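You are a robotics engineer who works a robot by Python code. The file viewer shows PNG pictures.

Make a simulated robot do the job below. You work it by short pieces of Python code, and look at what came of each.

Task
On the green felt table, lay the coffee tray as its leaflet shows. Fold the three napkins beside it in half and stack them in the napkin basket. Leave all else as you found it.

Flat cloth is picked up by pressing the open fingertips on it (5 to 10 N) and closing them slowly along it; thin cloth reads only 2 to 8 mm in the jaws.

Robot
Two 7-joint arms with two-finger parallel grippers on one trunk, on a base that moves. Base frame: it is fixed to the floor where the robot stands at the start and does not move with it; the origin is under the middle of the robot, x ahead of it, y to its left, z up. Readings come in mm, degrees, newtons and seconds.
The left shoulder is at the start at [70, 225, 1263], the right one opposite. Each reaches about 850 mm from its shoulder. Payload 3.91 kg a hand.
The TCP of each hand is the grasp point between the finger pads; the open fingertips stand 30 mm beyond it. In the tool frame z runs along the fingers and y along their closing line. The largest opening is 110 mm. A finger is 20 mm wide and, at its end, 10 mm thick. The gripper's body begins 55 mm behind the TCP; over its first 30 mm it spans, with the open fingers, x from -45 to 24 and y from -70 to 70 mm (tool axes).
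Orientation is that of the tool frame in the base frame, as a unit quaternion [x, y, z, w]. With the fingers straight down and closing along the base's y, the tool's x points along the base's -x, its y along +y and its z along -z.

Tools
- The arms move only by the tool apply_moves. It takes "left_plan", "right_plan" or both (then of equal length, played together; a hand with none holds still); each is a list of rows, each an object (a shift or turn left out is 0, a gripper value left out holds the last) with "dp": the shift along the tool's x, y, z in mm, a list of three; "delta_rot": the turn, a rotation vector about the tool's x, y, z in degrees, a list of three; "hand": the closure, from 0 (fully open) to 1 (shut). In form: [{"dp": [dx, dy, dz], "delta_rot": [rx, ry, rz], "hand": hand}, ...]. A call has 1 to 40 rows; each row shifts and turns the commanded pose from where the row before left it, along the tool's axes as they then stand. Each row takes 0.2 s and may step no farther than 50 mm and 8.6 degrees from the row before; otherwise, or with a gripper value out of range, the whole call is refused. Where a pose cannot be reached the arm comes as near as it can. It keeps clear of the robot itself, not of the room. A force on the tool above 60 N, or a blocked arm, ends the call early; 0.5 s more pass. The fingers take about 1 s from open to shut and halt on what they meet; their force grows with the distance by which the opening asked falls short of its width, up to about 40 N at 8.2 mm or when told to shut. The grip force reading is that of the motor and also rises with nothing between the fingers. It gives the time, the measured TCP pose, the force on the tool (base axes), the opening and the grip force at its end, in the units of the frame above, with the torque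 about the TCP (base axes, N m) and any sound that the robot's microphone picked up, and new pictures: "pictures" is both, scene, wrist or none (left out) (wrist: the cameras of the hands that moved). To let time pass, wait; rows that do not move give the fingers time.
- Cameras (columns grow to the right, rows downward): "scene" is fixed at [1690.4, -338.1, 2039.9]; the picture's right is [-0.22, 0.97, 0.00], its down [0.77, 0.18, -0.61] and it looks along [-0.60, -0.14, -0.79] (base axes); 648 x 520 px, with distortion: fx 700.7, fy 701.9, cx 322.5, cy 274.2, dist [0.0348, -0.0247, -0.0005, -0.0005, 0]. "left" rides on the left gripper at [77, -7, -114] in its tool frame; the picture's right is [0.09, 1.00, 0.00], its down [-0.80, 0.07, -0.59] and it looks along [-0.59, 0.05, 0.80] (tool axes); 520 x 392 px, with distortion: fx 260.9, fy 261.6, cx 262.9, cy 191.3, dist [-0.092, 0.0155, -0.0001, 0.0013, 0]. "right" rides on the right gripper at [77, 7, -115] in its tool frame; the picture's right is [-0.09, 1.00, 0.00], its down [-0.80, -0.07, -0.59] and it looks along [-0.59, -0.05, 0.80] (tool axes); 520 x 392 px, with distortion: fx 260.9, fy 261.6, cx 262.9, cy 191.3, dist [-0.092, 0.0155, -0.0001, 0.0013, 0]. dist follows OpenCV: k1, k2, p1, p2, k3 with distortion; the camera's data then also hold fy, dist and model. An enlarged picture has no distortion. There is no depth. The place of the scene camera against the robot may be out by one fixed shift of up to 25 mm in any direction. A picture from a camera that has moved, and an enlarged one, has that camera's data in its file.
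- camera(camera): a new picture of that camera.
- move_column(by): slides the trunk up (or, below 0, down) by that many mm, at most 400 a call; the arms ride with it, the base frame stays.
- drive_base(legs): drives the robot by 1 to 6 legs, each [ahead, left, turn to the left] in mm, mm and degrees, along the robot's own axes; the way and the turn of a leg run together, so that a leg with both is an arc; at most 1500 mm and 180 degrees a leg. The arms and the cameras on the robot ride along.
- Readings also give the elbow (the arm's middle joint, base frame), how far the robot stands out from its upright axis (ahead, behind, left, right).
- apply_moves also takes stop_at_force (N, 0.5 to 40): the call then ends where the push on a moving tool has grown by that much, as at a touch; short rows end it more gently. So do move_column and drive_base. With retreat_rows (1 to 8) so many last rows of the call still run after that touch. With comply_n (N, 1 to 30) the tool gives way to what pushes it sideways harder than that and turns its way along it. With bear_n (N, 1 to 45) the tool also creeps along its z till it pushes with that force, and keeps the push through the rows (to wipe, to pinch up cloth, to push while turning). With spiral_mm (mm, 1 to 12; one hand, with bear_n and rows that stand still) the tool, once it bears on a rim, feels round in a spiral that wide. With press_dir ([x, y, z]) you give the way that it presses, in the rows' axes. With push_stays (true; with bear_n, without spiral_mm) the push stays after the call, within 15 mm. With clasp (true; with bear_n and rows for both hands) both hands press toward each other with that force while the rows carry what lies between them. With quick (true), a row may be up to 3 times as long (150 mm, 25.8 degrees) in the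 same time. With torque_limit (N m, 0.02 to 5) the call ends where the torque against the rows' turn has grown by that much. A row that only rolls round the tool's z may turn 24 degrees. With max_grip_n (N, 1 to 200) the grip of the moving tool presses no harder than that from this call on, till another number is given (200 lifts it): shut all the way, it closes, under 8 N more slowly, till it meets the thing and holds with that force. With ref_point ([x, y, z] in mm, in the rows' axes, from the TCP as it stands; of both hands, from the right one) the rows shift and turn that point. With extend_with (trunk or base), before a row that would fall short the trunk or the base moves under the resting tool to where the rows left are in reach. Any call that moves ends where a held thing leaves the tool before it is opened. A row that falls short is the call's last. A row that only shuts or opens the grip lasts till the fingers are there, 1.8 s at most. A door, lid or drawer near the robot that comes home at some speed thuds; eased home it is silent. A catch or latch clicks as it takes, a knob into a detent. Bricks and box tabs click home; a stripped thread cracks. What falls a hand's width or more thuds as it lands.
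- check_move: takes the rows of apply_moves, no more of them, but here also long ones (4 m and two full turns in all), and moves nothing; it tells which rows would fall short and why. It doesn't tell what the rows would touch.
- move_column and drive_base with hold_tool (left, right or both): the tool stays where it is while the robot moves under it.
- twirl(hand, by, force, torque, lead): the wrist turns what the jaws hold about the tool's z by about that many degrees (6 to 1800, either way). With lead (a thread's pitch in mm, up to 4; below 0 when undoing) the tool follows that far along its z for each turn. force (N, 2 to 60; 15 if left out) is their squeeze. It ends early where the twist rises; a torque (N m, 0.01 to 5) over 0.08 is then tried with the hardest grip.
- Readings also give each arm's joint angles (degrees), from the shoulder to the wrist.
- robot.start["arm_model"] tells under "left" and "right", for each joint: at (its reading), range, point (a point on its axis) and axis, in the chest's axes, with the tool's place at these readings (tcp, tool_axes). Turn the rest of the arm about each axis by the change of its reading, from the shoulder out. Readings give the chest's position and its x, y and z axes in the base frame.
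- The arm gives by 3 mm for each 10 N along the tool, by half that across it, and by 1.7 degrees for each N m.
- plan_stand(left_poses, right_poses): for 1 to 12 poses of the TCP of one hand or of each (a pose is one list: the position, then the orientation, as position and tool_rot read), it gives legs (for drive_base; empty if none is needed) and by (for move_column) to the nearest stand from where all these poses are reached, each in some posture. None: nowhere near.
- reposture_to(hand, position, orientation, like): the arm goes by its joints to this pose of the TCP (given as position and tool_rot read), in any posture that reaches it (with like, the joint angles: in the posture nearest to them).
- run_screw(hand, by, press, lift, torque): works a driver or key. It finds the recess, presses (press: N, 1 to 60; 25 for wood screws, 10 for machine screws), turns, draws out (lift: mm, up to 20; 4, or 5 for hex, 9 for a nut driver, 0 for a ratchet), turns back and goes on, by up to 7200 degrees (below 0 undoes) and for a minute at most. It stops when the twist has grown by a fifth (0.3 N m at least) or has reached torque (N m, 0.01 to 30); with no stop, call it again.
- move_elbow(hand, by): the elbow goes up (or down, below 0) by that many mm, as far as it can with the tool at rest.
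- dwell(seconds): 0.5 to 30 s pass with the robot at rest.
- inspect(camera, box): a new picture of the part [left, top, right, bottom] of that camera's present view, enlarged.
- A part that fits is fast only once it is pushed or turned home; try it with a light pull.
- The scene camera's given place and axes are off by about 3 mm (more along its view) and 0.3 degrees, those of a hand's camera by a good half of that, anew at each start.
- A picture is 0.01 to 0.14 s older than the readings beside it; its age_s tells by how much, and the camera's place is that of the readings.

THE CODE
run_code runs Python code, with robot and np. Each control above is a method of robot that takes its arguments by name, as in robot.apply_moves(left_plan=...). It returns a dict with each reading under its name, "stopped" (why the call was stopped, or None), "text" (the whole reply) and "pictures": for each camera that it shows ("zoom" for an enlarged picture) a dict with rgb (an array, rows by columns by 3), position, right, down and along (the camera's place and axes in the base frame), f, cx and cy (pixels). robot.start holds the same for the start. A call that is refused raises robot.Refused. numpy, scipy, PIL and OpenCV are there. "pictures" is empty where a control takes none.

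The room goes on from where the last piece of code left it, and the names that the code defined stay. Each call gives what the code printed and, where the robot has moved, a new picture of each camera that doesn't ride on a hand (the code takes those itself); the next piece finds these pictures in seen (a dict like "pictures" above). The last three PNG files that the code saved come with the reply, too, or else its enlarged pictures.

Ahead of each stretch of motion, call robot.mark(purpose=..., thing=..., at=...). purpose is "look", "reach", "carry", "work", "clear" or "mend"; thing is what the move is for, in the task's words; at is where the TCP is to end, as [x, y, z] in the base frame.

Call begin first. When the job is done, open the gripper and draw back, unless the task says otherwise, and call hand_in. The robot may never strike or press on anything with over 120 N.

Request:
begin()

```text
The code runs in /workdir/runs/start0.
clock: 0.0
left_position: [443.5, -4.4, 914.0]
left_tool_rot: [0.0, 1.0, 0.0, 0.0]
left_wrist_force: [0.0, 0.0, 0.0]
left_torque: [0.0, 0.0, 0.0]
left_opening: 110.2
left_grip_force: 0.0
left_joint angles: [13.5, -6.7, -32.2, 98.8, 4.0, -113.6, 29.1]
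left_elbow: [156.0, 179.0, 979.0]
right_position: [407.0, -462.5, 1043.2]
right_tool_rot: [0.0, 1.0, 0.001, 0.0]
right_wrist_force: [0.0, 0.0, 0.0]
right_torque: [0.0, 0.0, 0.0]
right_opening: 110.2
right_grip_force: 0.0
right_joint angles: [-14.9, 118.3, 1.7, 105.6, -67.8, 22.3, 114.3]
right_elbow: [126.0, -489.0, 1396.0]
trunk travel left (down, up): [-758.0, 182.0]
robot x, y, heading: [-0.3, 3.4, -0.2]
stands out: [490.0, 260.0, 280.0, 570.0]
chest position: [4.0, -2.8, 1263.1]
chest axes: [[1.0, 0.0, -0.0032], [0.0, 1.0, 0.0022], [0.0032, -0.0022, 1.0]]
at 0 s; pictures: scene
```

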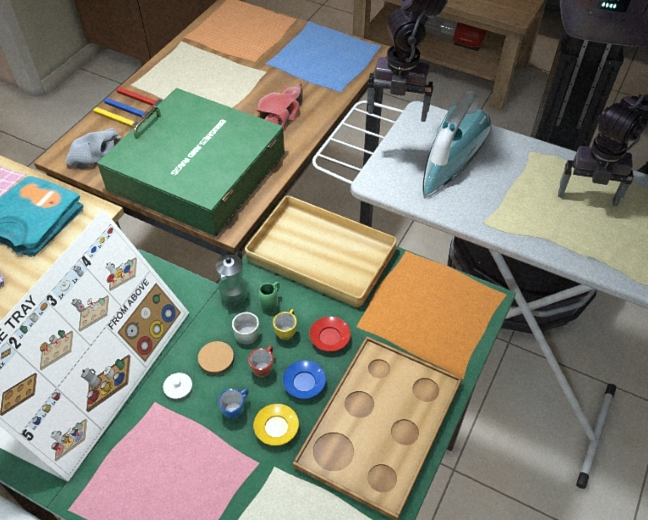

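```python
print(robot.start.keys())
for k,v in robot.start.items():
    if k not in ('pictures',): print(k, v if k!='text' else '')
p=robot.start['pictures']['scene']
print({k:v for k,v in p.items() if k!='rgb'})
r=robot.inspect(camera='scene', box=[0,200,200,490])
r=robot.inspect(camera='scene', box=[150,230,370,460])
```

```text
dict_keys(['stopped', 'text', 'clock', 'left_position', 'left_tool_rot', 'left_wrist_force', 'left_torque', 'left_opening', 'left_grip_force', 'left_joint angles', 'left_elbow', 'right_position', 'right_tool_rot', 'right_wrist_force', 'right_torque', 'right_opening', 'right_grip_force', 'right_joint angles', 'right_elbow', 'trunk travel left (down, up)', 'robot x, y, heading', 'stands out', 'chest position', 'chest axes', 'pictures', 'arm_model'])
stopped None
text 
clock 0.0
left_position [443.5, -4.4, 914.0]
left_tool_rot [0.0, 1.0, 0.0, 0.0]
left_wrist_force [0.0, 0.0, 0.0]
left_torque [0.0, 0.0, 0.0]
left_opening 110.2
left_grip_force 0.0
left_joint angles [13.5, -6.7, -32.2, 98.8, 4.0, -113.6, 29.1]
left_elbow [156.0, 179.0, 979.0]
right_position [407.0, -462.5, 1043.2]
right_tool_rot [0.0, 1.0, 0.001, 0.0]
right_wrist_force [0.0, 0.0, 0.0]
right_torque [0.0, 0.0, 0.0]
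right_opening 110.2
right_grip_force 0.0
right_joint angles [-14.9, 118.3, 1.7, 105.6, -67.8, 22.3, 114.3]
right_elbow [126.0, -489.0, 1396.0]
trunk travel left (down, up) [-758.0, 182.0]
robot x, y, heading [-0.3, 3.4, -0.2]
stands out [490.0, 260.0, 280.0, 570.0]
chest position [4.0, -2.8, 1263.1]
chest axes [[1.0, 0.0, -0.0032], [0.0, 1.0, 0.0022], [0.0032, -0.0022, 1.0]]
arm_model {'left': {'at': [13.5, -6.71, -32.24, 98.8, 4.05, -113.65, 29.1], 'range': [[-66.0, 170.0], [-23.0, 147.0], [-147.0, 147.0], [2.0, 144.0], [-84.0, 84.0], [-115.0, 115.0], [-172.0, 172.0]], 'point': [[66.0, 157.8, 0.1], [66.0, 227.8, -0.1], [87.1, 217.0, -86.9], [152.6, 181.5, -284.3], [376.8, 33.6, -186.7], [436.6, 0.3, -156.2], [436.9, 0.1, -211.2]], 'axis': [[0.0, -1.0, 0.0022], [0.9716, 0.0005, 0.2366], [-0.2349, 0.119, 0.9647], [-0.5417, -0.8401, -0.0283], [-0.3557, 0.1986, 0.9133], [-0.4866, -0.8736, 0.0005], [-0.0057, 0.0037, 1.0]], 'slides': [False, False, False, False, False, False, False], 'tcp': [437.7, -0.4, -346.2], 'tool_axes': [[-1.0, 0.0003, -0.0057], [0.0003, 1.0, -0.0037], [0.0057, -0.0037, -1.0]]}, 'right': {'at': [-14.92, 118.35, 1.7, 105.58, -67.83, 22.26, 114.25], 'range': [[-66.0, 170.0], [-23.0, 147.0], [-147.0, 147.0], [2.0, 144.0], [-84.0, 84.0], [-115.0, 115.0], [-172.0, 172.0]], 'point': [[66.0, -152.2, 0.7], [66.0, -222.2, 0.9], [76.9, -301.4, 42.4], [121.7, -485.7, 134.6], [387.2, -431.5, 44.2], [399.3, -457.6, -25.1], [399.6, -457.7, -80.1]], 'axis': [[0.0, -1.0, 0.0022], [-0.9671, 0.0006, 0.2543], [0.1208, -0.8791, 0.4611], [0.195, 0.4765, 0.8573], [0.3777, -0.8431, 0.3827], [0.9118, 0.4105, 0.0046], [0.0059, -0.002, -1.0]], 'slides': [False, False, False, False, False, False, False], 'tcp': [400.4, -458.0, -215.1], 'tool_axes': [[-1.0, 0.0003, -0.0059], [0.0003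, 1.0, -0.002], [0.0059, -0.002, -1.0]]}}
{'position': array([1690.4, -338.1, 2039.9]), 'right': array([-0.2237,  0.9747,  0.    ]), 'down': array([ 0.7699,  0.1767, -0.6131]), 'along': array([-0.5976, -0.1372, -0.79  ]), 'f': 700.7, 'cx': 322.5, 'cy': 274.2, 'fy': 701.9, 'dist': array([ 0.0348, -0.0247, -0.0005, -0.0005,  0.    ]), 'model': 'radial', 'age_s': 0.118}
at 0 s; pictures: 002_zoom.png, 003_zoom.png
```

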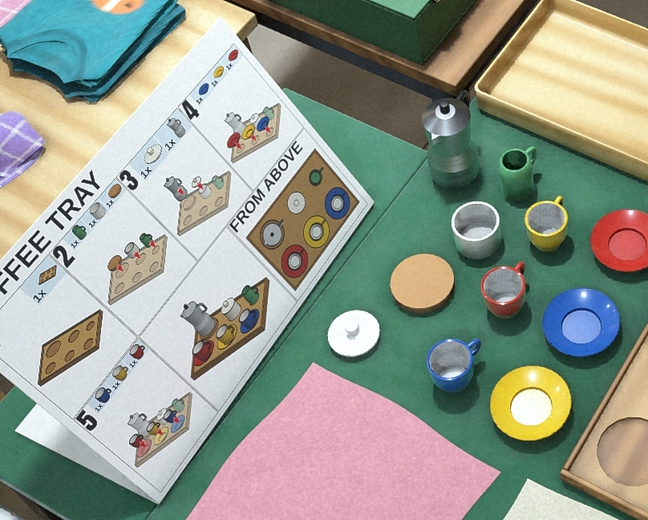

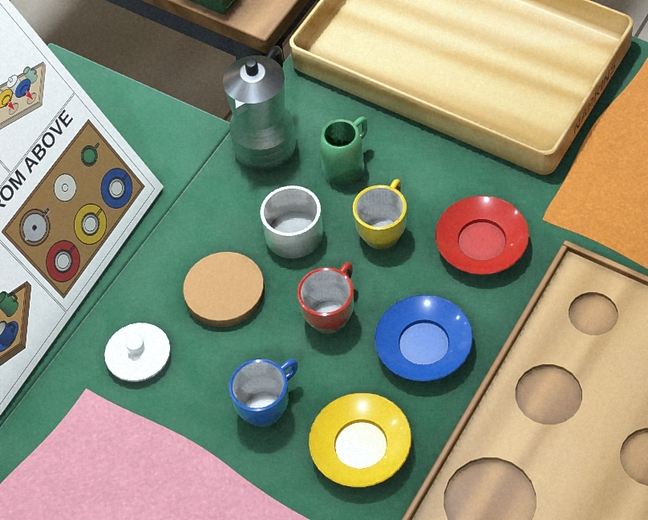

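```python
from PIL import Image
import cv2
def zoom(box,name=None,cam='scene',rot=0,scale=1.5):
    r=robot.inspect(camera=cam, box=box)
    p=r['pictures']['zoom']
    if name:
        im=Image.fromarray(p['rgb'])
        if scale!=1: im=im.resize((int(im.width*scale),int(im.height*scale)),Image.LANCZOS)
        if rot: im=im.rotate(rot,expand=True,resample=Image.BICUBIC)
        im.save(name)
    return p
p=zoom([100,270,200,370],'a.png',rot=-50)
print({k:v for k,v in p.items() if k!='rgb'},p['rgb'].shape)
zoom([55,210,155,330],'b.png',rot=-50)
zoom([0,285,100,400],'c.png',rot=-50)
```

```text
{'position': array([1690.4, -338.1, 2039.9]), 'right': array([-0.2237,  0.9747,  0.    ]), 'down': array([ 0.7699,  0.1767, -0.6131]), 'along': array([-0.5976, -0.1372, -0.79  ]), 'f': 3655.5, 'cx': 1221.0, 'cy': 21.5, 'age_s': 0.118} (520, 648, 3)
at 0 s; pictures: a.png, b.png, c.png
```

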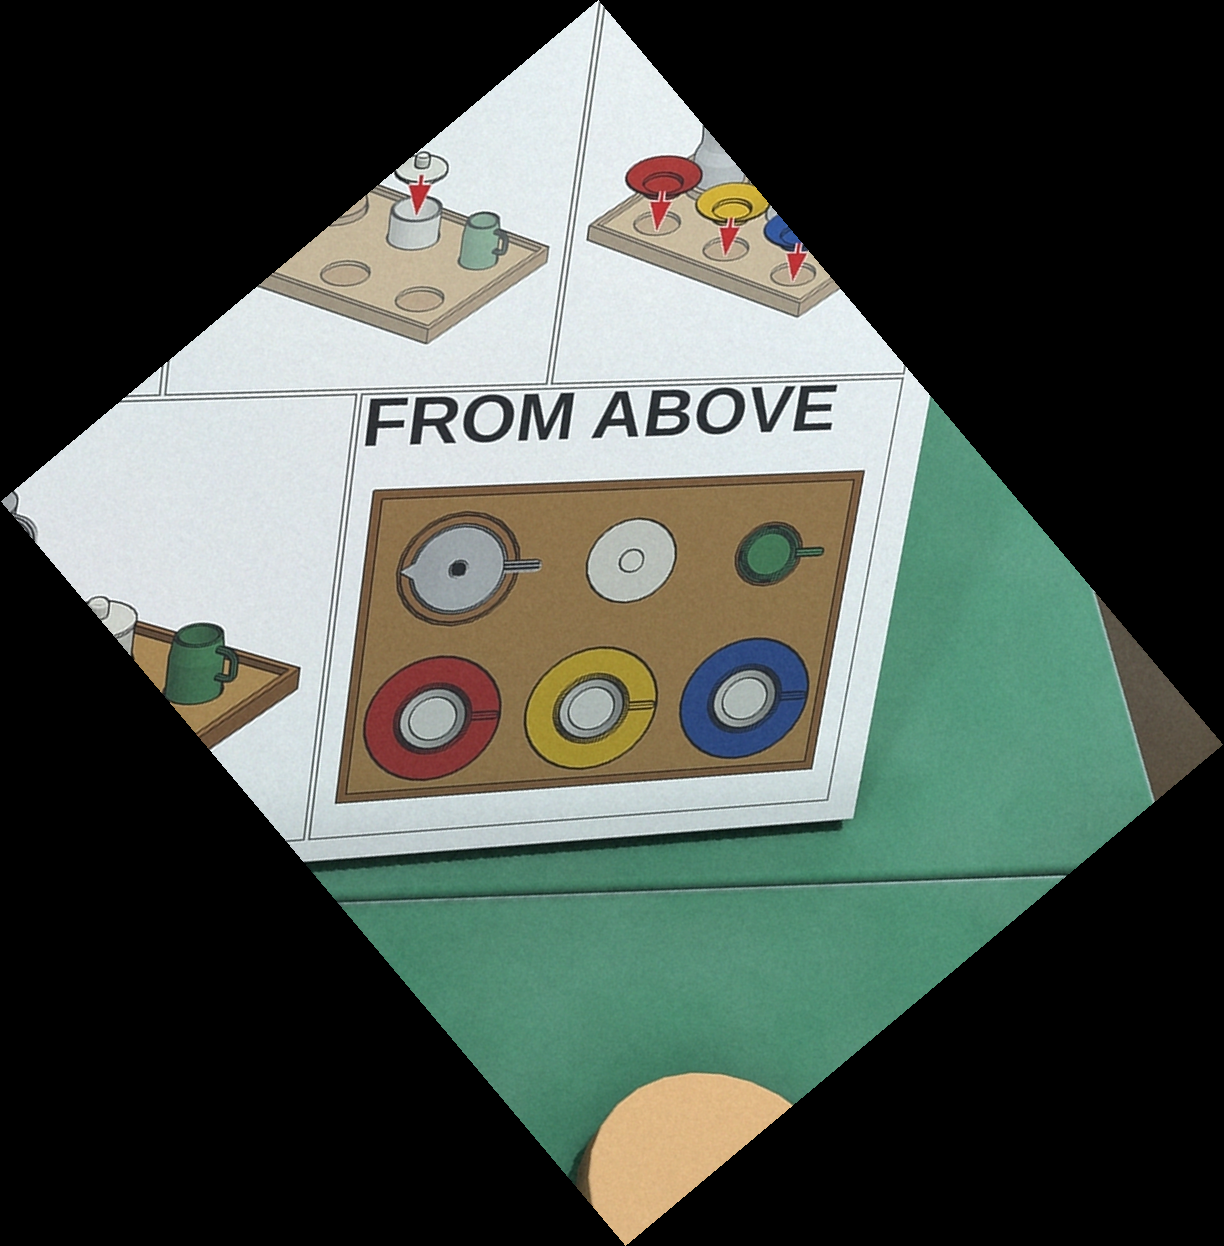

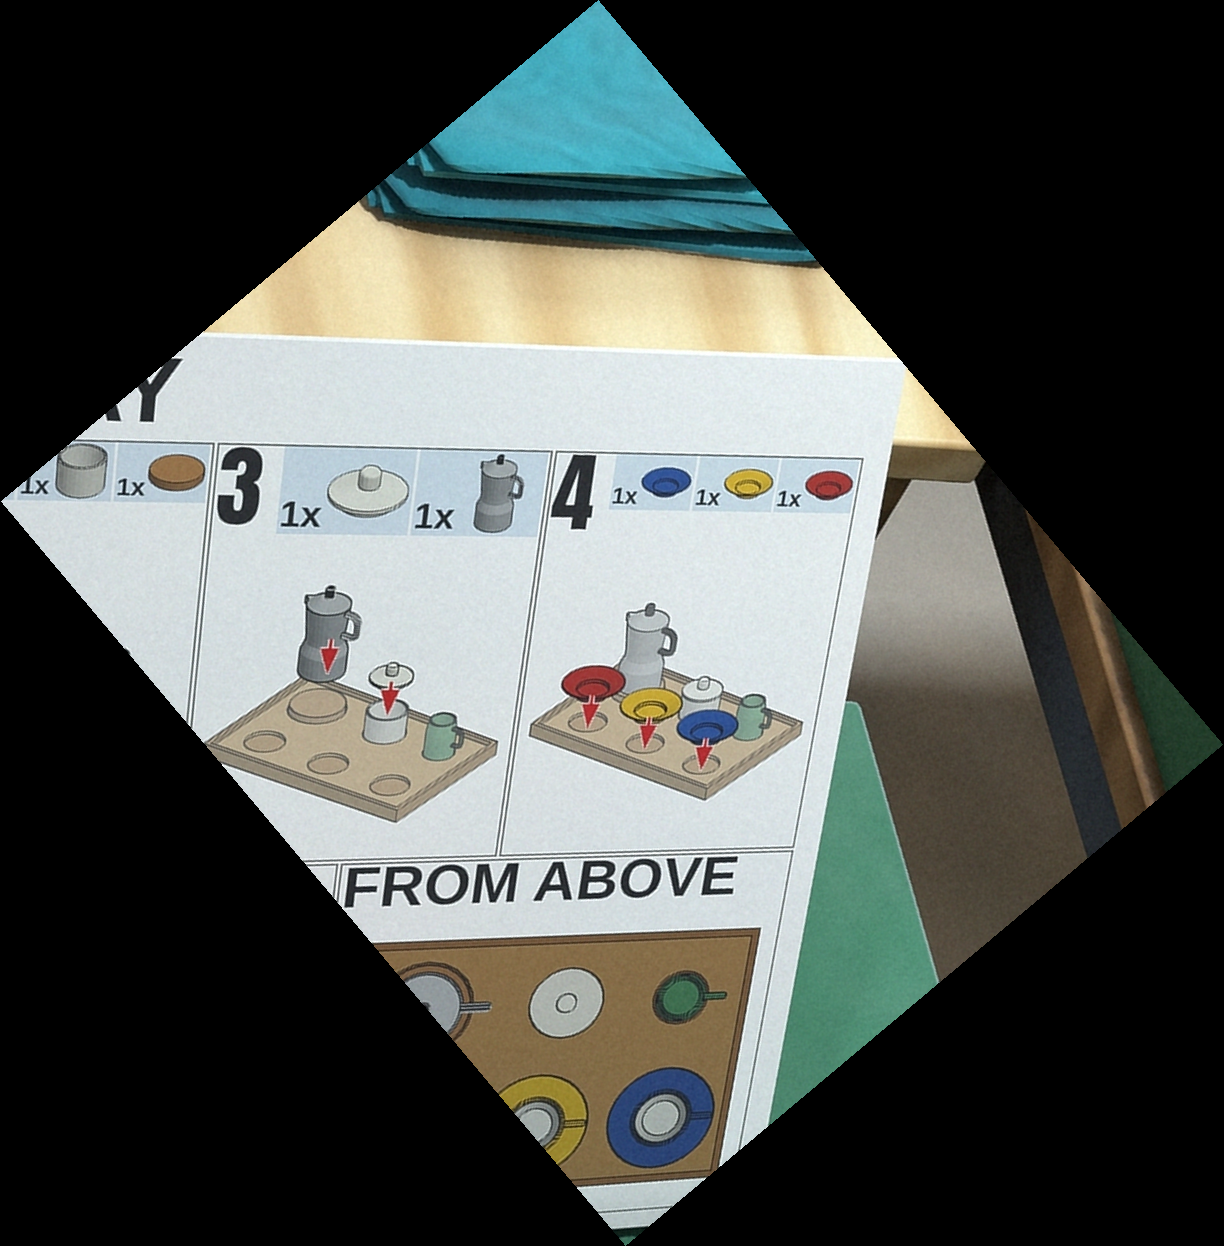

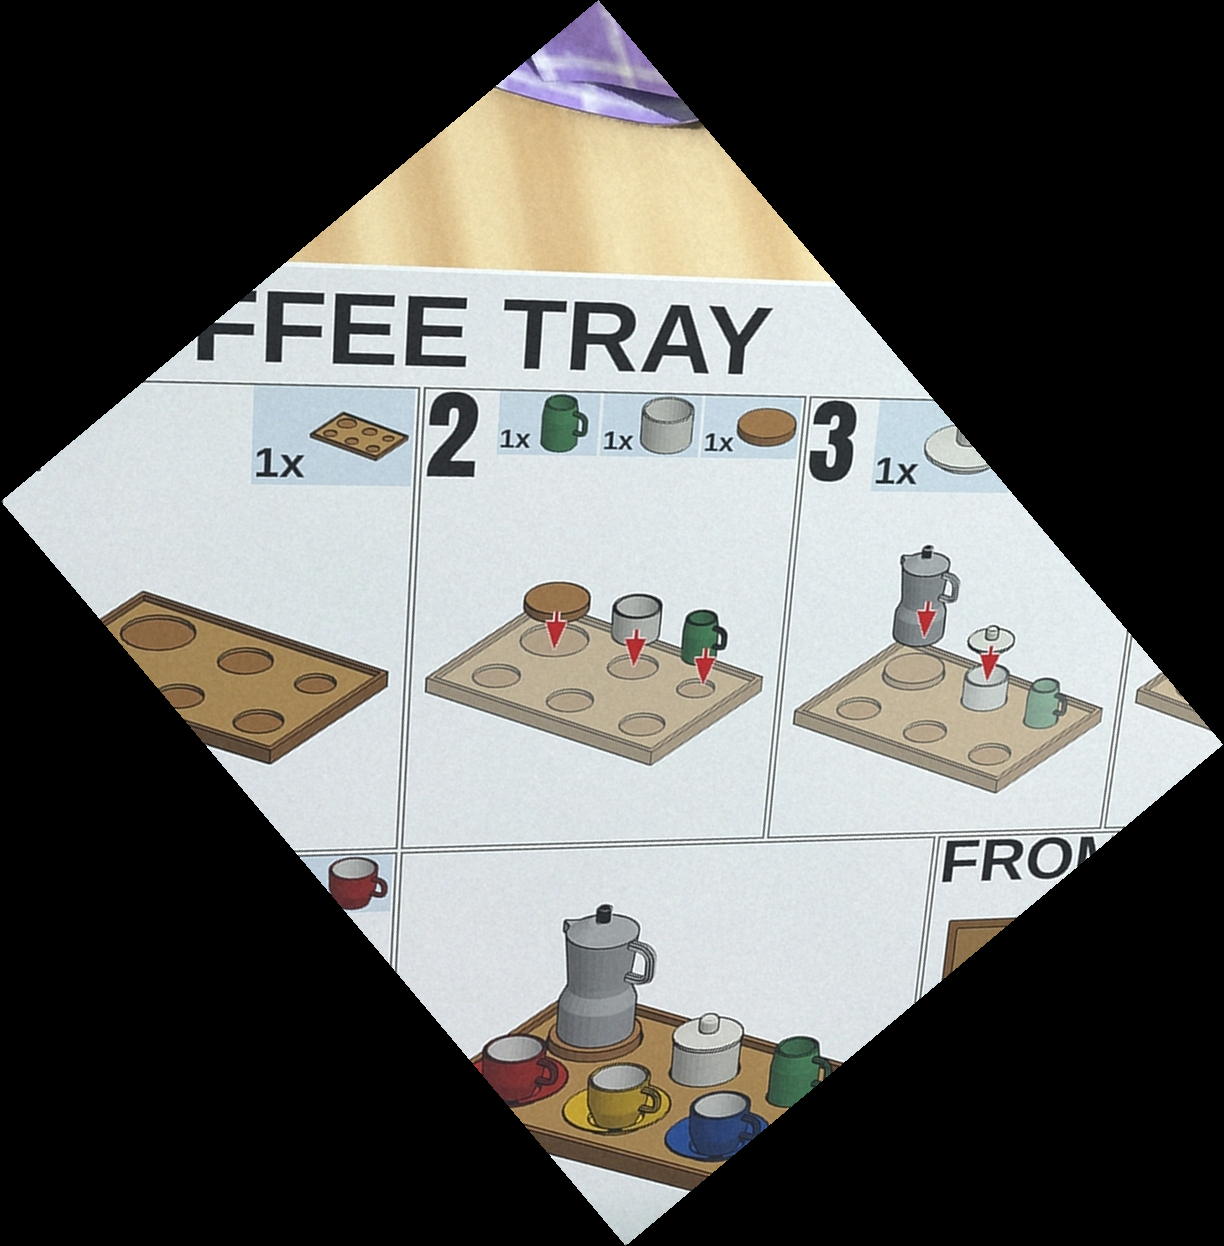

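```python
zoom([10,380,110,480],'a.png',rot=-50)
zoom([280,320,480,520],'b.png')
zoom([230,180,530,400],'c.png')
```

```text
at 0 s; pictures: a.png, b.png, c.png
```

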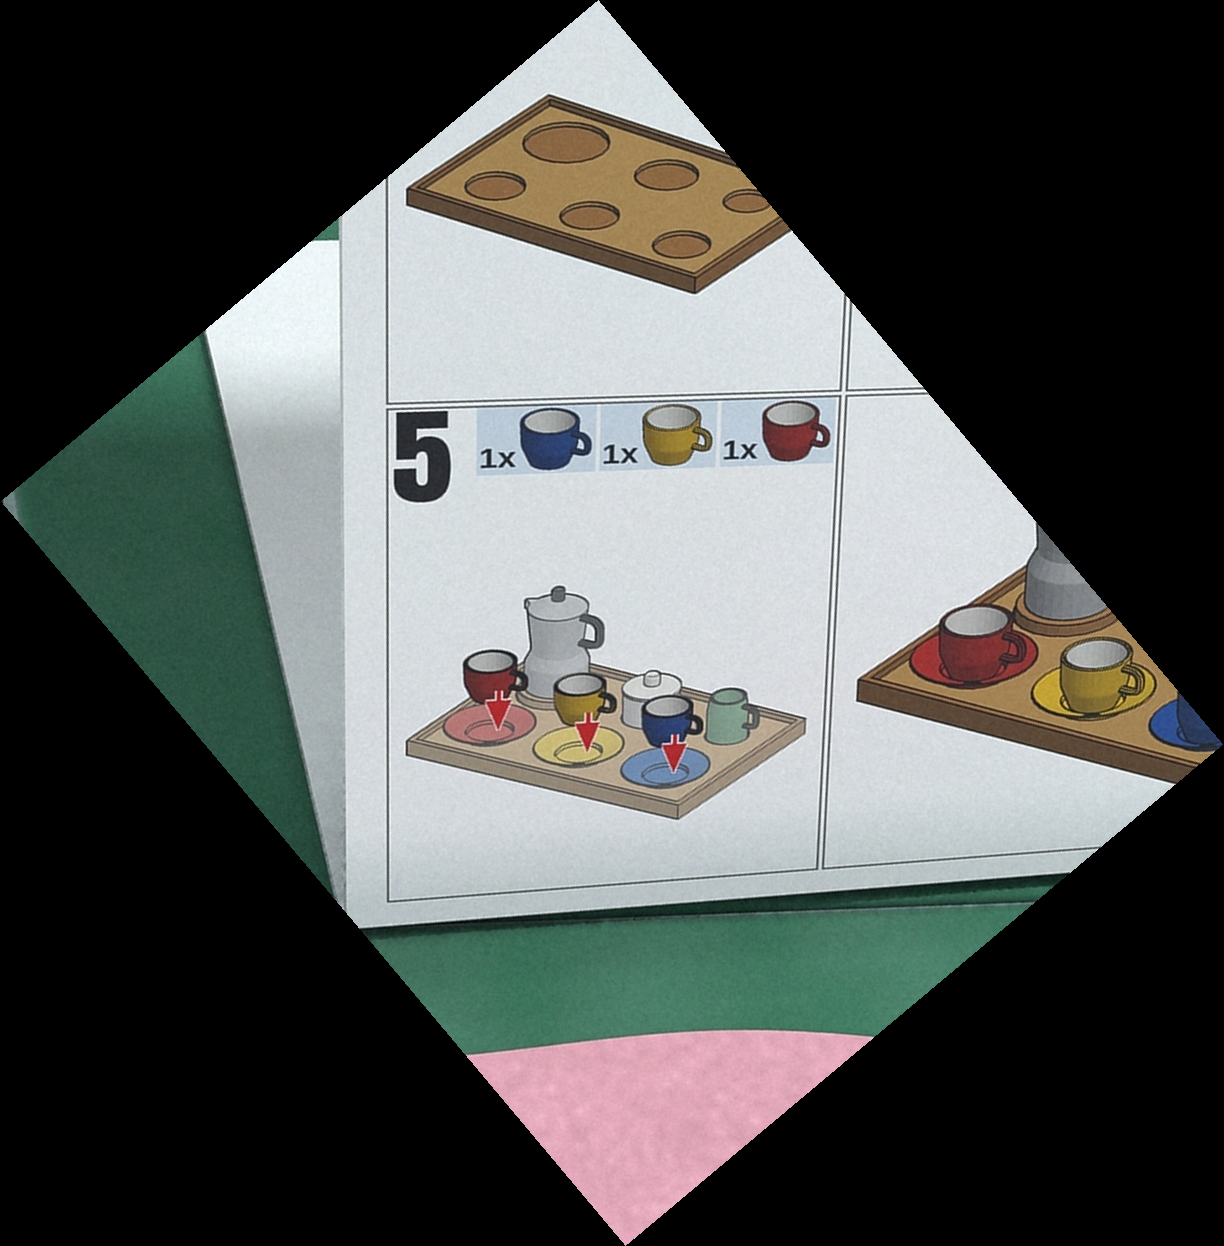

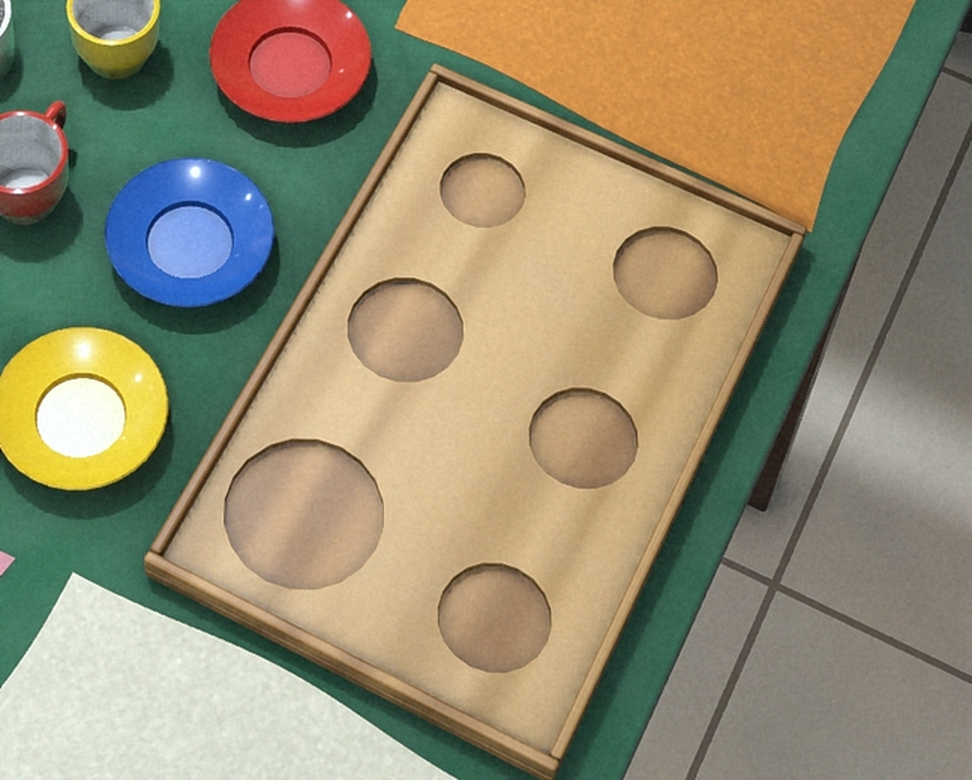

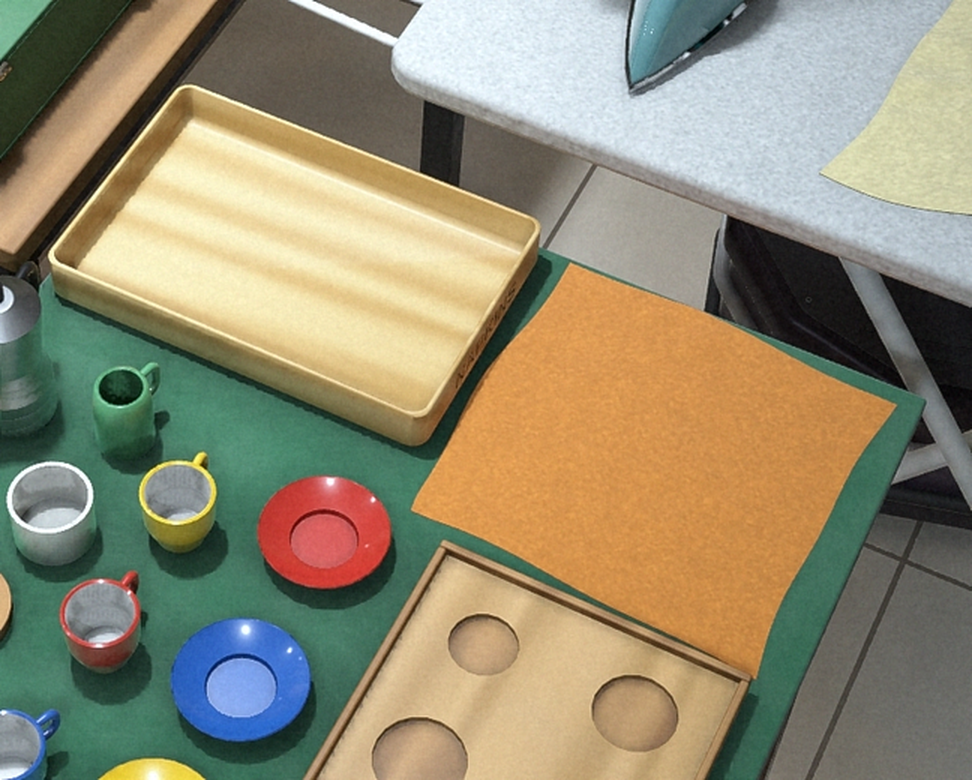

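```python
def cam(c,name=None,scale=2):
    r=robot.camera(camera=c); p=r['pictures'][c]
    if name:
        im=Image.fromarray(p['rgb']); im=im.resize((int(im.width*scale),int(im.height*scale)),Image.LANCZOS); im.save(name)
    return p
L0=cam('left','a.png'); R0=cam('right','b.png'); S0=cam('scene','c.png')
for p in (L0,R0): print({k:v for k,v in p.items() if k!='rgb'})
```

```text
{'position': array([ 366.9,  -11.3, 1027.8]), 'right': array([-0.0868,  0.9962,  0.0016]), 'down': array([0.8016, 0.0689, 0.5939]), 'along': array([ 0.5915,  0.0528, -0.8046]), 'f': 260.9, 'cx': 262.9, 'cy': 191.3, 'fy': 261.6, 'dist': array([-0.092 ,  0.0155, -0.0001,  0.0013,  0.    ]), 'model': 'radial', 'age_s': 0.097}
{'position': array([ 330.9, -455.4, 1156.6]), 'right': array([0.089, 0.996, 0.003]), 'down': array([ 0.8013, -0.0734,  0.5938]), 'along': array([ 0.5916, -0.0504, -0.8047]), 'f': 260.9, 'cx': 262.9, 'cy': 191.3, 'fy': 261.6, 'dist': array([-0.092 ,  0.0155, -0.0001,  0.0013,  0.    ]), 'model': 'radial', 'age_s': 0.099}
at 0 s; pictures: a.png, b.png, c.png
```

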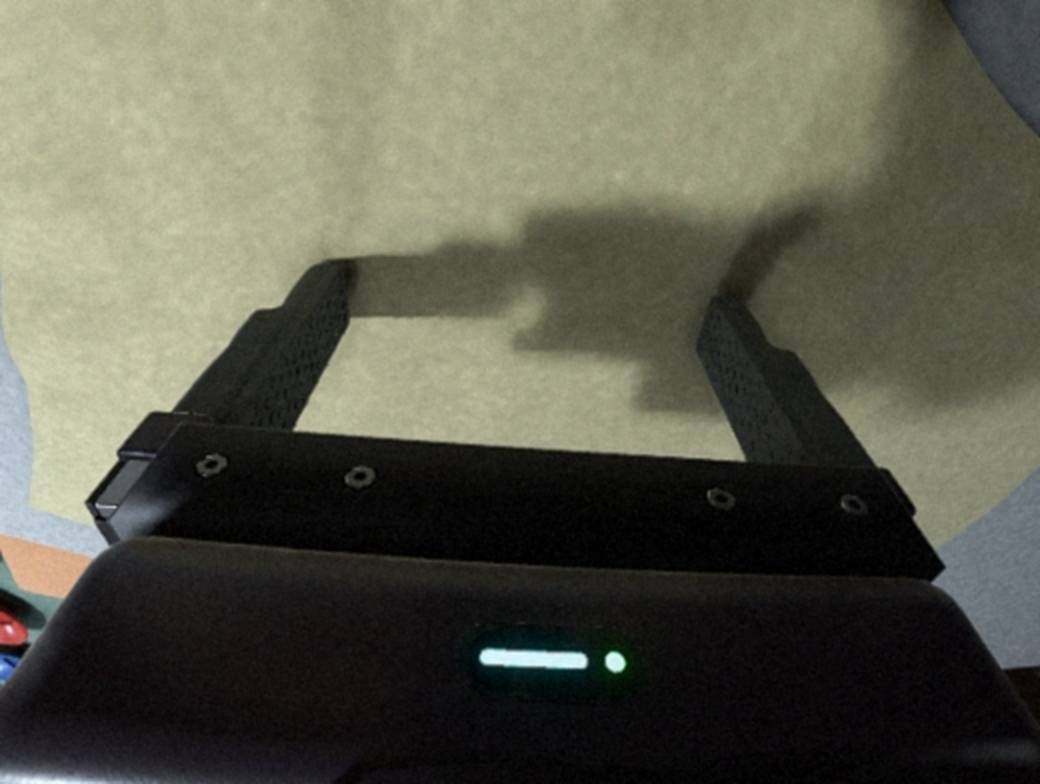

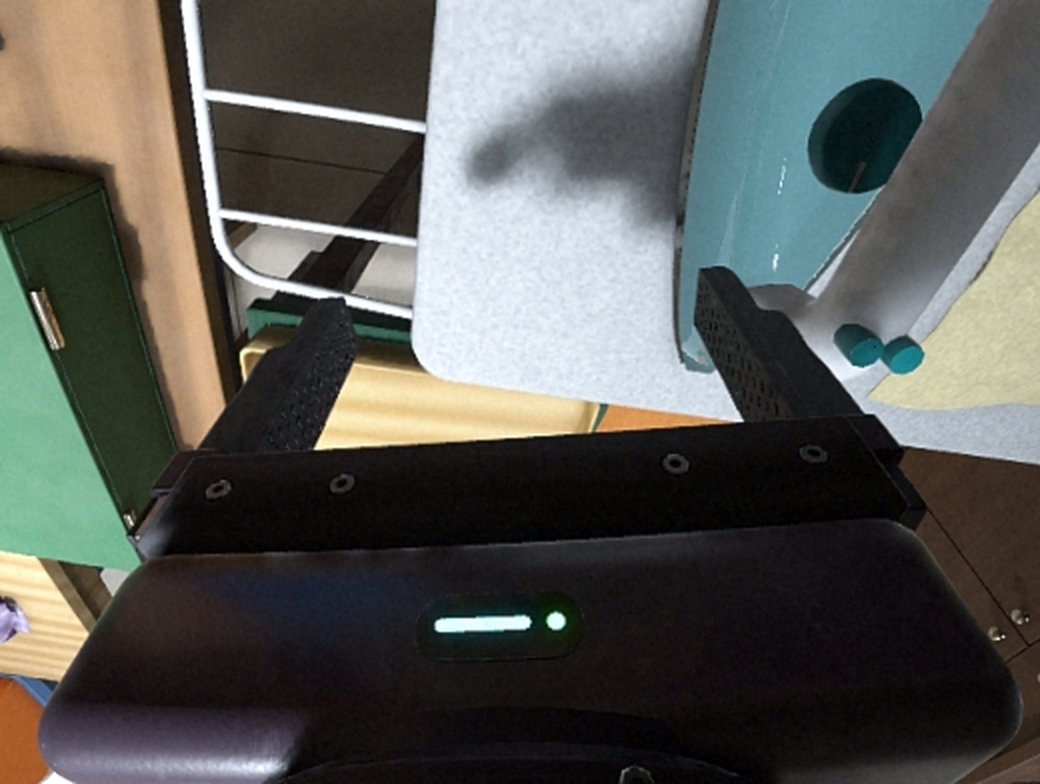

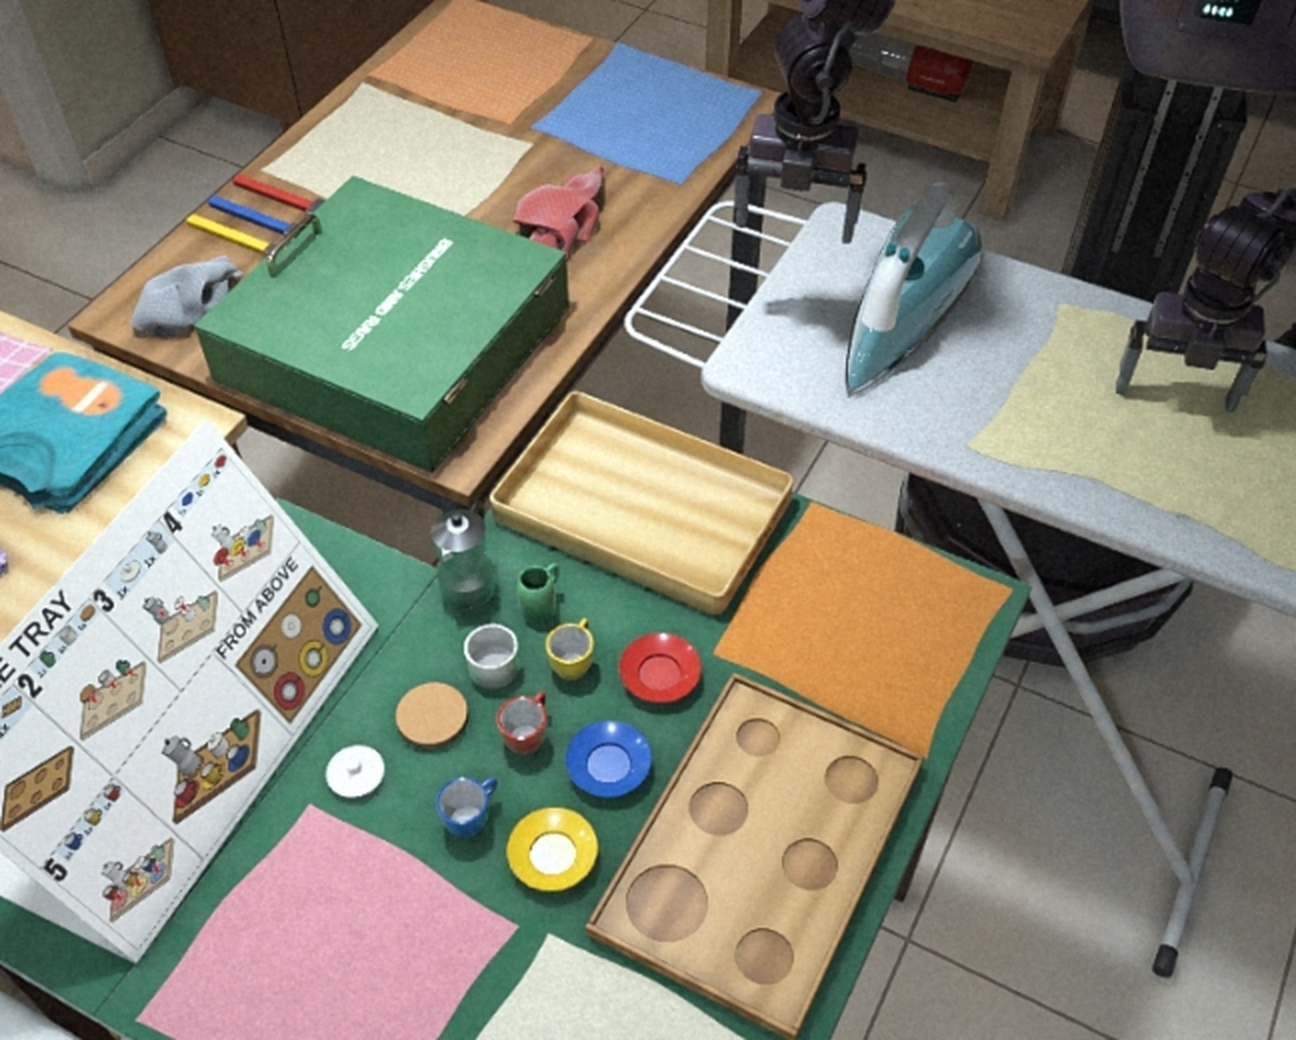

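```python
from scipy.spatial.transform import Rotation as Rot
np.set_printoptions(precision=1,suppress=True,linewidth=150)
def ray(p,u,v):
    fy=p.get('fy',p['f'])
    if 'dist' in p and p['dist'] is not None:
        K=np.array([[p['f'],0,p['cx']],[0,fy,p['cy']],[0,0,1.]])
        xy=cv2.undistortPointsIter(np.array([[[u,v]]],float),K,np.array(p['dist'],float),None,None,(cv2.TERM_CRITERIA_COUNT|cv2.TERM_CRITERIA_EPS,50,1e-9))[0,0]
    else: xy=((u-p['cx'])/p['f'],(v-p['cy'])/fy)
    d=np.array(p['right'])*xy[0]+np.array(p['down'])*xy[1]+np.array(p['along'])
    return np.array(p['position'],float),d/np.linalg.norm(d)
def onz(p,u,v,z):
    o,d=ray(p,u,v); return o+d*(z-o[2])/d[2]
def proj(p,P):
    P=np.atleast_2d(np.array(P,float)); q=P-np.array(p['position'])
    X=np.stack([q@np.array(p['right']),q@np.array(p['down']),q@np.array(p['along'])],1)
    x=X[:,0]/X[:,2]; y=X[:,1]/X[:,2]
    if 'dist' in p and p['dist'] is not None:
        k1,k2,p1,p2,k3=p['dist']; r2=x*x+y*y; f=1+k1*r2+k2*r2*r2+k3*r2**3
        x,y=x*f+2*p1*x*y+p2*(r2+2*x*x), y*f+p1*(r2+2*y*y)+2*p2*x*y
    out=np.stack([p['f']*x+p['cx'],p.get('fy',p['f'])*y+p['cy']],1)
    out[X[:,2]<=0]=-1e4
    return out
def tri(obs):
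    A=np.zeros((3,3));b=np.zeros(3);rs=[]
    for p,u,v in obs:
        o,d=ray(p,u,v);M=np.eye(3)-np.outer(d,d);A+=M;b+=M@o;rs.append((o,M))
    X=np.linalg.solve(A,b); return X,[round(float(np.linalg.norm(M@(X-o))),1) for o,M in rs]
# basket corner, iron tip, etc.
print('basket corner far-right',tri([(S0,574/2,394/2),(R0,243/2,349/2)]))
print('basket corner 2',tri([(S0,793/2,478/2),(R0,597/2,403/2)]))
print('board corner',tri([(S0,706/2,378/2),(R0,420/2,365/2)]))
print('cloth corner',tri([(S0,971/2,444/2),(R0,868/2,397/2)]))
print('left fingertips',onz(S0,1124/2,392/2,884),onz(S0,1233/2,408/2,884))
print('right fingertip',onz(S0,848/2,240/2,1013))
for n,(u,v) in dict(foot1=(1222,778),foot2=(1163,968),tableleg=(900,900),basefront=(1060,660),basel=(897,520)).items(): print(n,onz(S0,u/2,v/2,0))
```

```text
basket corner far-right (array([ 535.8, -698.6,  801.9]), [7.8, 7.8])
basket corner 2 (array([ 617.1, -413.2,  804.1]), [4.9, 4.9])
board corner (array([ 529. , -538.3,  856.4]), [8.0, 8.0])
cloth corner (array([ 579.6, -221.2,  867.2]), [3.2, 3.2])
left fingertips [475.  -57.7 884. ] [473.5  61.7 884. ]
right fingertip [ 439.5 -393.  1013. ]
foot1 [397.6 328.7   0. ]
foot2 [744.2 236.    0. ]
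tableleg [ 726.1 -156.7    0. ]
basefront [224.6  62.6   0. ]
basel [ -23.5 -248.     0. ]
at 0 s; pictures: none, as the robot has not moved
```

```python
def ortho(p,z,xr,yr,res=1.5,name=None,grid=100):
    # picture: up = +x , left = +y
    xs=np.arange(xr[1],xr[0],-res); ys=np.arange(yr[1],yr[0],-res)
    X,Y=np.meshgrid(xs,ys,indexing='ij')
    uv=proj(p,np.stack([X.ravel(),Y.ravel(),np.full(X.size,z)],1)).astype(np.float32).reshape(X.shape+(2,))
    im=cv2.remap(p['rgb'],uv[...,0],uv[...,1],cv2.INTER_CUBIC)
    im=np.ascontiguousarray(im)
    if grid:
        ov=im.copy()
        for x in np.arange(np.ceil(xr[0]/grid)*grid,xr[1],grid):
            r=int((xr[1]-x)/res); cv2.line(ov,(0,r),(im.shape[1],r),(255,255,255),1); cv2.putText(im,str(int(x)),(2,r-2),0,0.4,(255,255,0),1);cv2.putText(ov,str(int(x)),(2,r-2),0,0.4,(255,255,0),1)
        for y in np.arange(np.ceil(yr[0]/grid)*grid,yr[1],grid):
            c=int((yr[1]-y)/res); cv2.line(ov,(c,0),(c,im.shape[0]),(255,255,255),1); cv2.putText(im,str(int(y)),(c+2,12),0,0.4,(255,255,0),1);cv2.putText(ov,str(int(y)),(c+2,12),0,0.4,(255,255,0),1)
        im=cv2.addWeighted(im,0.7,ov,0.3,0)
    if name: Image.fromarray(im).save(name)
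    return im
S0c=dict(S0); S0c['position']=np.array(S0['position'])+np.array([-20,-5,12])
ortho(S0c,770,(300,1600),(-1300,200),1.4,'a.png')
ortho(S0c,0,(-1500,1600),(-2000,1200),3,'b.png',grid=200)
zoom([440,0,648,200],'c.png')
```

```text
at 0 s; pictures: a.png, b.png, c.png
```

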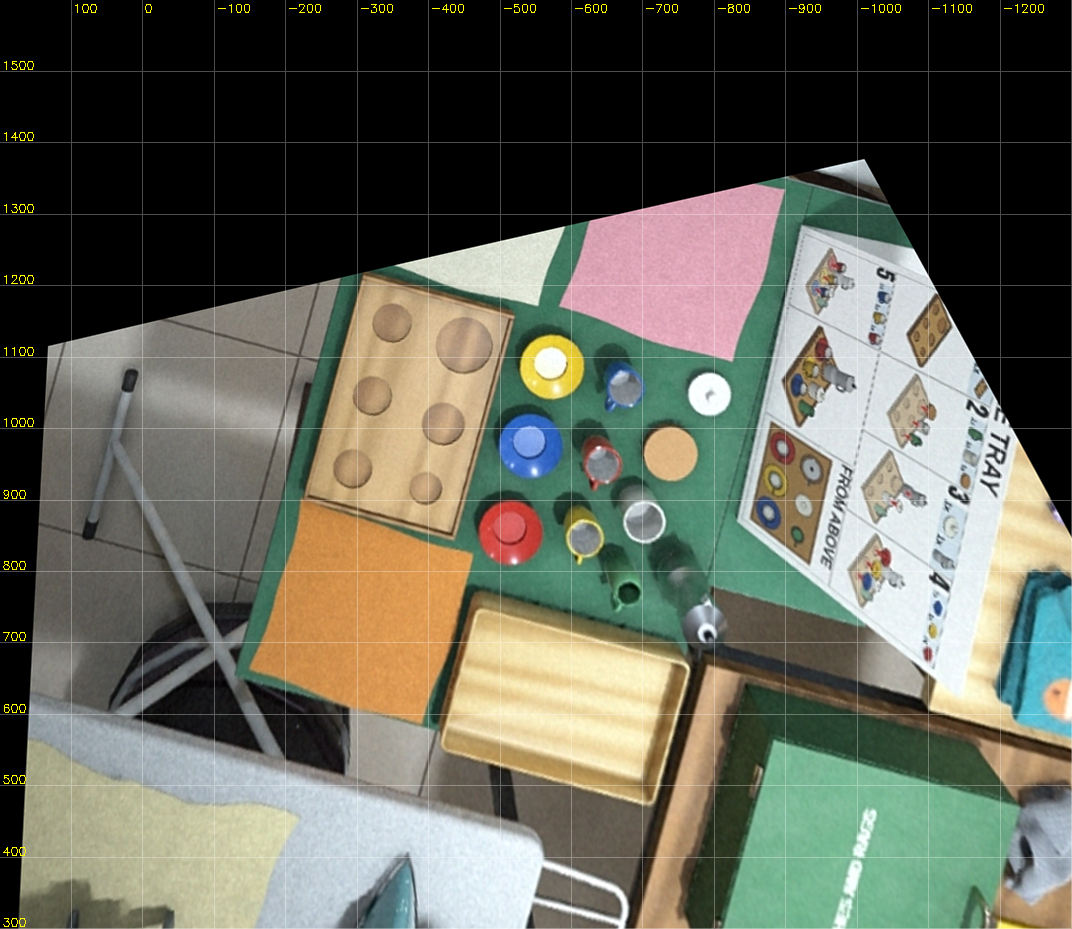

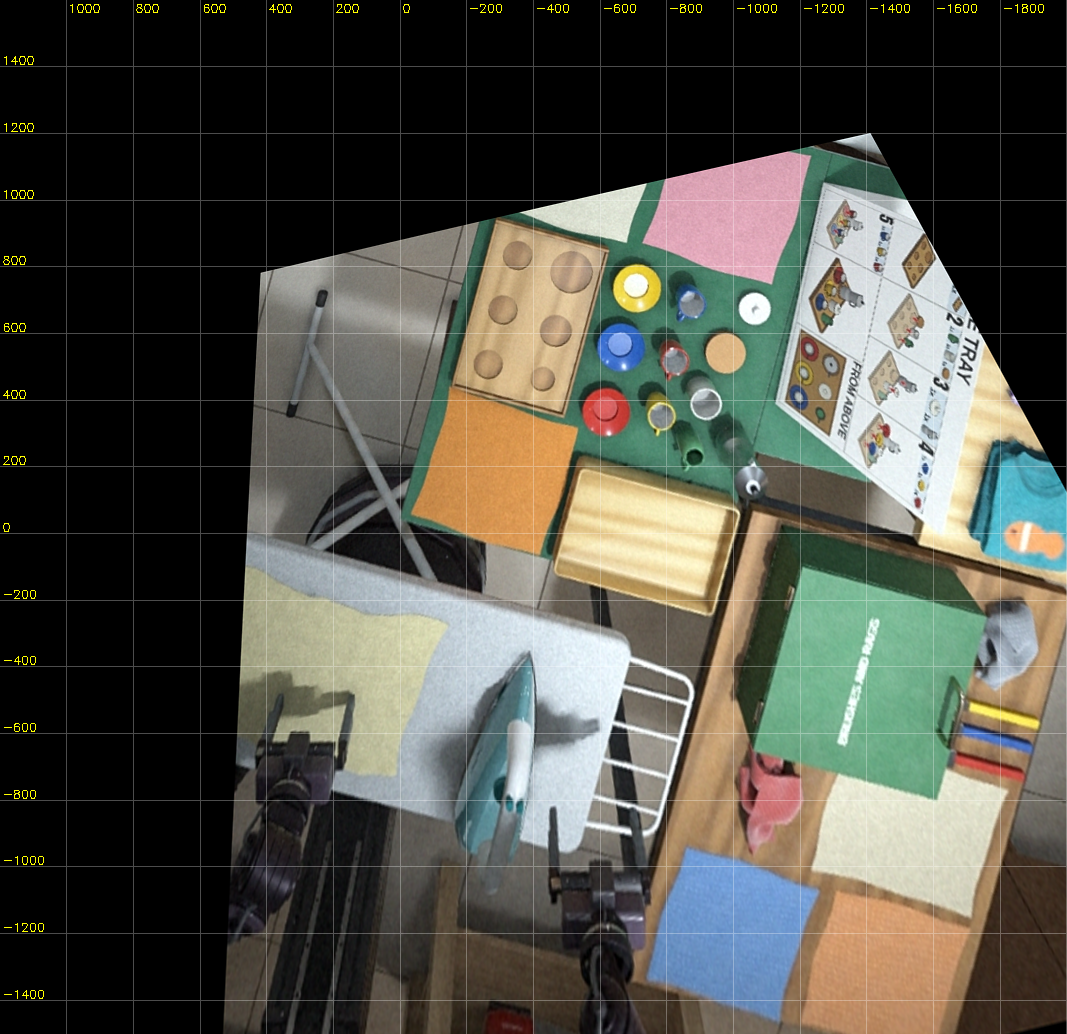

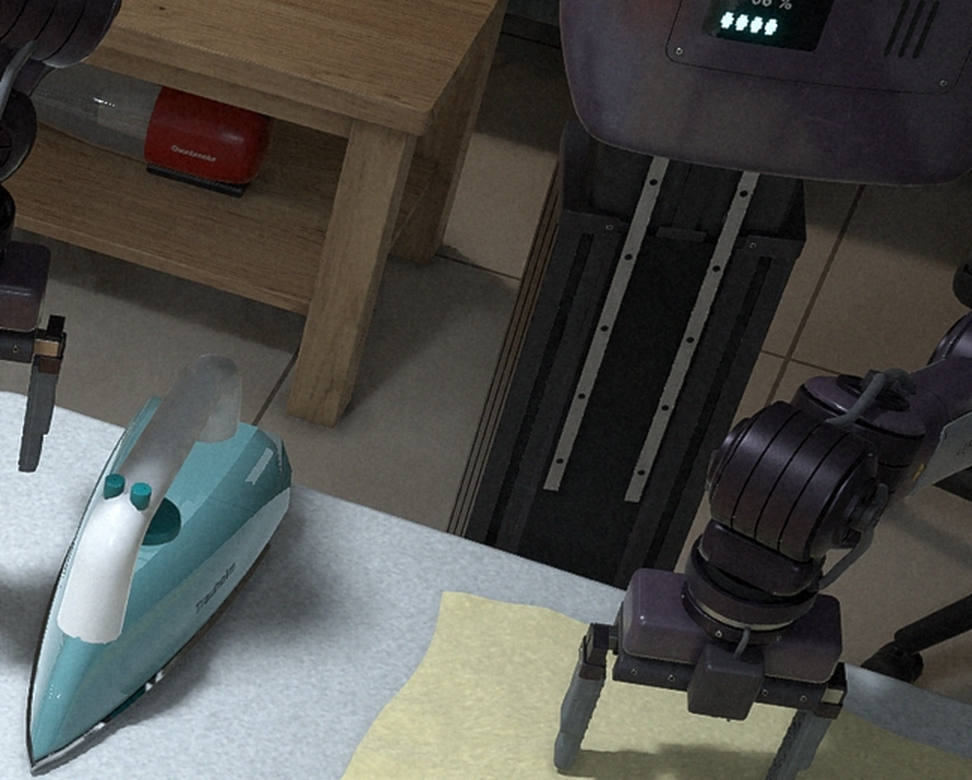

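```python
from scipy.optimize import least_squares
from scipy.spatial.transform import Slerp
AM=robot.start['arm_model']
ST=dict(robot.start)
def upd(r):
    for k,v in r.items():
        if k not in('pictures','text'): ST[k]=v
    return r
def fk(h,q,pts=False):
    m=AM[h]; R=np.eye(3); t=np.zeros(3); P=[]
    for i in range(7):
        a=np.array(m['axis'][i]);a=a/np.linalg.norm(a); p=np.array(m['point'][i])
        P.append(R@p+t)
        th=np.radians(q[i]-m['at'][i]); K=np.array([[0,-a[2],a[1]],[a[2],0,-a[0]],[-a[1],a[0],0]])
        Ri=np.eye(3)+np.sin(th)*K+(1-np.cos(th))*K@K; ti=p-Ri@p
        t=R@ti+t; R=R@Ri
    tcp=R@np.array(m['tcp'])+t; Rt=R@np.array(m['tool_axes']).T
    return (tcp,Rt,np.array(P)) if pts else (tcp,Rt)
def chest():
    return np.array(ST['chest position']),np.array(ST['chest axes']).T
def pose(h): return np.array(ST[h+'_position'],float),Rot.from_quat(ST[h+'_tool_rot']).as_matrix()
def Rz(a): return Rot.from_euler('z',a,degrees=True).as_matrix()
DOWN=np.diag([-1.,1,-1])
def ori(yaw,tilt=0,tdir=None):
    """fingers down, camera looks toward azimuth yaw; fingers lean by tilt toward azimuth tdir"""
    if tdir is None: tdir=yaw
    ax=Rz(tdir)@np.array([0,-1.,0])
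    return Rot.from_rotvec(ax*np.radians(tilt)).as_matrix()@Rz(yaw)@DOWN
def ik(h,p,R,q0,C=None,w=0.02,margin=3):
    c,Rc=C if C is not None else chest()
    pl=Rc.T@(np.array(p)-c); Rl=Rc.T@R
    rg=np.array(AM[h]['range']); lo=rg[:,0]+margin; hi=rg[:,1]-margin
    q0=np.clip(np.array(q0,float),lo+1e-3,hi-1e-3)
    def f(q):
        t,Rt=fk(h,q); return np.r_[t-pl,200*Rot.from_matrix(Rt@Rl.T).as_rotvec(),w*(q-q0)]
    s=least_squares(f,q0,bounds=(lo,hi),max_nfev=60,xtol=1e-4,ftol=1e-5)
    return s.x,np.linalg.norm(s.fun[:6])
def rows_from(p0,R0,poses,hands=None):
    rows=[];p,R=np.array(p0,float),R0
    for i,(p1,R1) in enumerate(poses):
        row={'dp':[float(x) for x in R.T@(np.array(p1)-p)],'delta_rot':[float(x) for x in np.degrees(Rot.from_matrix(R.T@R1).as_rotvec())]}
        if hands is not None and hands[i] is not None: row['hand']=float(hands[i])
        rows.append(row);p,R=np.array(p1,float),R1
    return rows
def line(p0,R0,p1,R1,step=40,rstep=7.5,n=None):
    p0=np.array(p0,float);p1=np.array(p1,float)
    rv=Rot.from_matrix(R1@R0.T).as_rotvec()
    if n is None: n=max(1,int(np.ceil(max(np.linalg.norm(p1-p0)/step,np.degrees(np.linalg.norm(rv))/rstep))))
    return [(p0+(p1-p0)*i/n,Rot.from_rotvec(rv*i/n).as_matrix()@R0) for i in range(1,n+1)]
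for h in('left','right'):
    c,Rc=chest(); t,Rt,P=fk(h,ST[h+'_joint angles'],True); print(h,c+Rc@t, (c+P@Rc.T)[3])
print('thing behind',onz(S0c,440+(895-85)/972*208*1.0+0,0+660/780*200,0), onz(S0c,645,155,0))
print('side table leg',onz(S0c,497,107,0))
p0,R0_=pose('left')
for tgt,Rt in [((400,250,1200),ori(70,40)),((350,300,1250),ori(75,45)),((400,200,1150),ori(60,45))]:
    rows=rows_from(p0,R0_,line(p0,R0_,p0+[0,0,80],R0_)+line(p0+[0,0,80],R0_,tgt,Rt))
    print(len(rows),robot.check_move(left_plan=rows)['text'], ik('left',tgt,Rt,ST['left_joint angles']))
```

```text
left [440.9  -2.3 915.5] [155.7 179.4 978.7]
right [ 403.7 -459.9 1045.6] [ 126.  -488.9 1396. ]
thing behind [-691.3  358.5    0. ] [-809.1  490.     0. ]
side table leg [-990.3 -143.3    0. ]
13 left hand would fall short: row 1, 2, 3, 4, 5, 6, 7, 8, 9, 10, 12 (row 1: joint 6 at its end (1 is at the shoulder); short by 30.0 mm and 0.0 degrees; another posture of the arm reaches the last pose; with extend_with the robot looks for a place from which the rows are in reach) (array([  13.2,   37.6,  -11.7,  141. ,    0.1, -112. ,   77.9]), np.float64(126.58606979597597))
14 left hand would fall short: row 1, 2, 3, 4, 5, 6, 7, 8, 9, 10, 11, 13 (row 1: joint 6 at its end (1 is at the shoulder); short by 30.0 mm and 0.0 degrees; the last pose is in reach with the trunk moved by 50.0 mm; with extend_with the robot looks for a place from which the rows are in reach) (array([  11.2,   42.9,    1.9,  141. ,   -0.2, -112. ,   69.7]), np.float64(158.20587031822217))
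12 left hand would fall short: row 1, 2, 3, 4, 5, 6, 7, 8, 9, 10, 11, 12 (row 1: joint 6 at its end (1 is at the shoulder); short by 30.0 mm and 0.0 degrees; another posture of the arm reaches the last pose; with extend_with the robot looks for a place from which the rows are in reach) (array([  17.8,   41.9,  -29.5,  141. ,   -0.1, -112. ,   85.9]), np.float64(100.80057881301464))
at 0 s; pictures: scene
```

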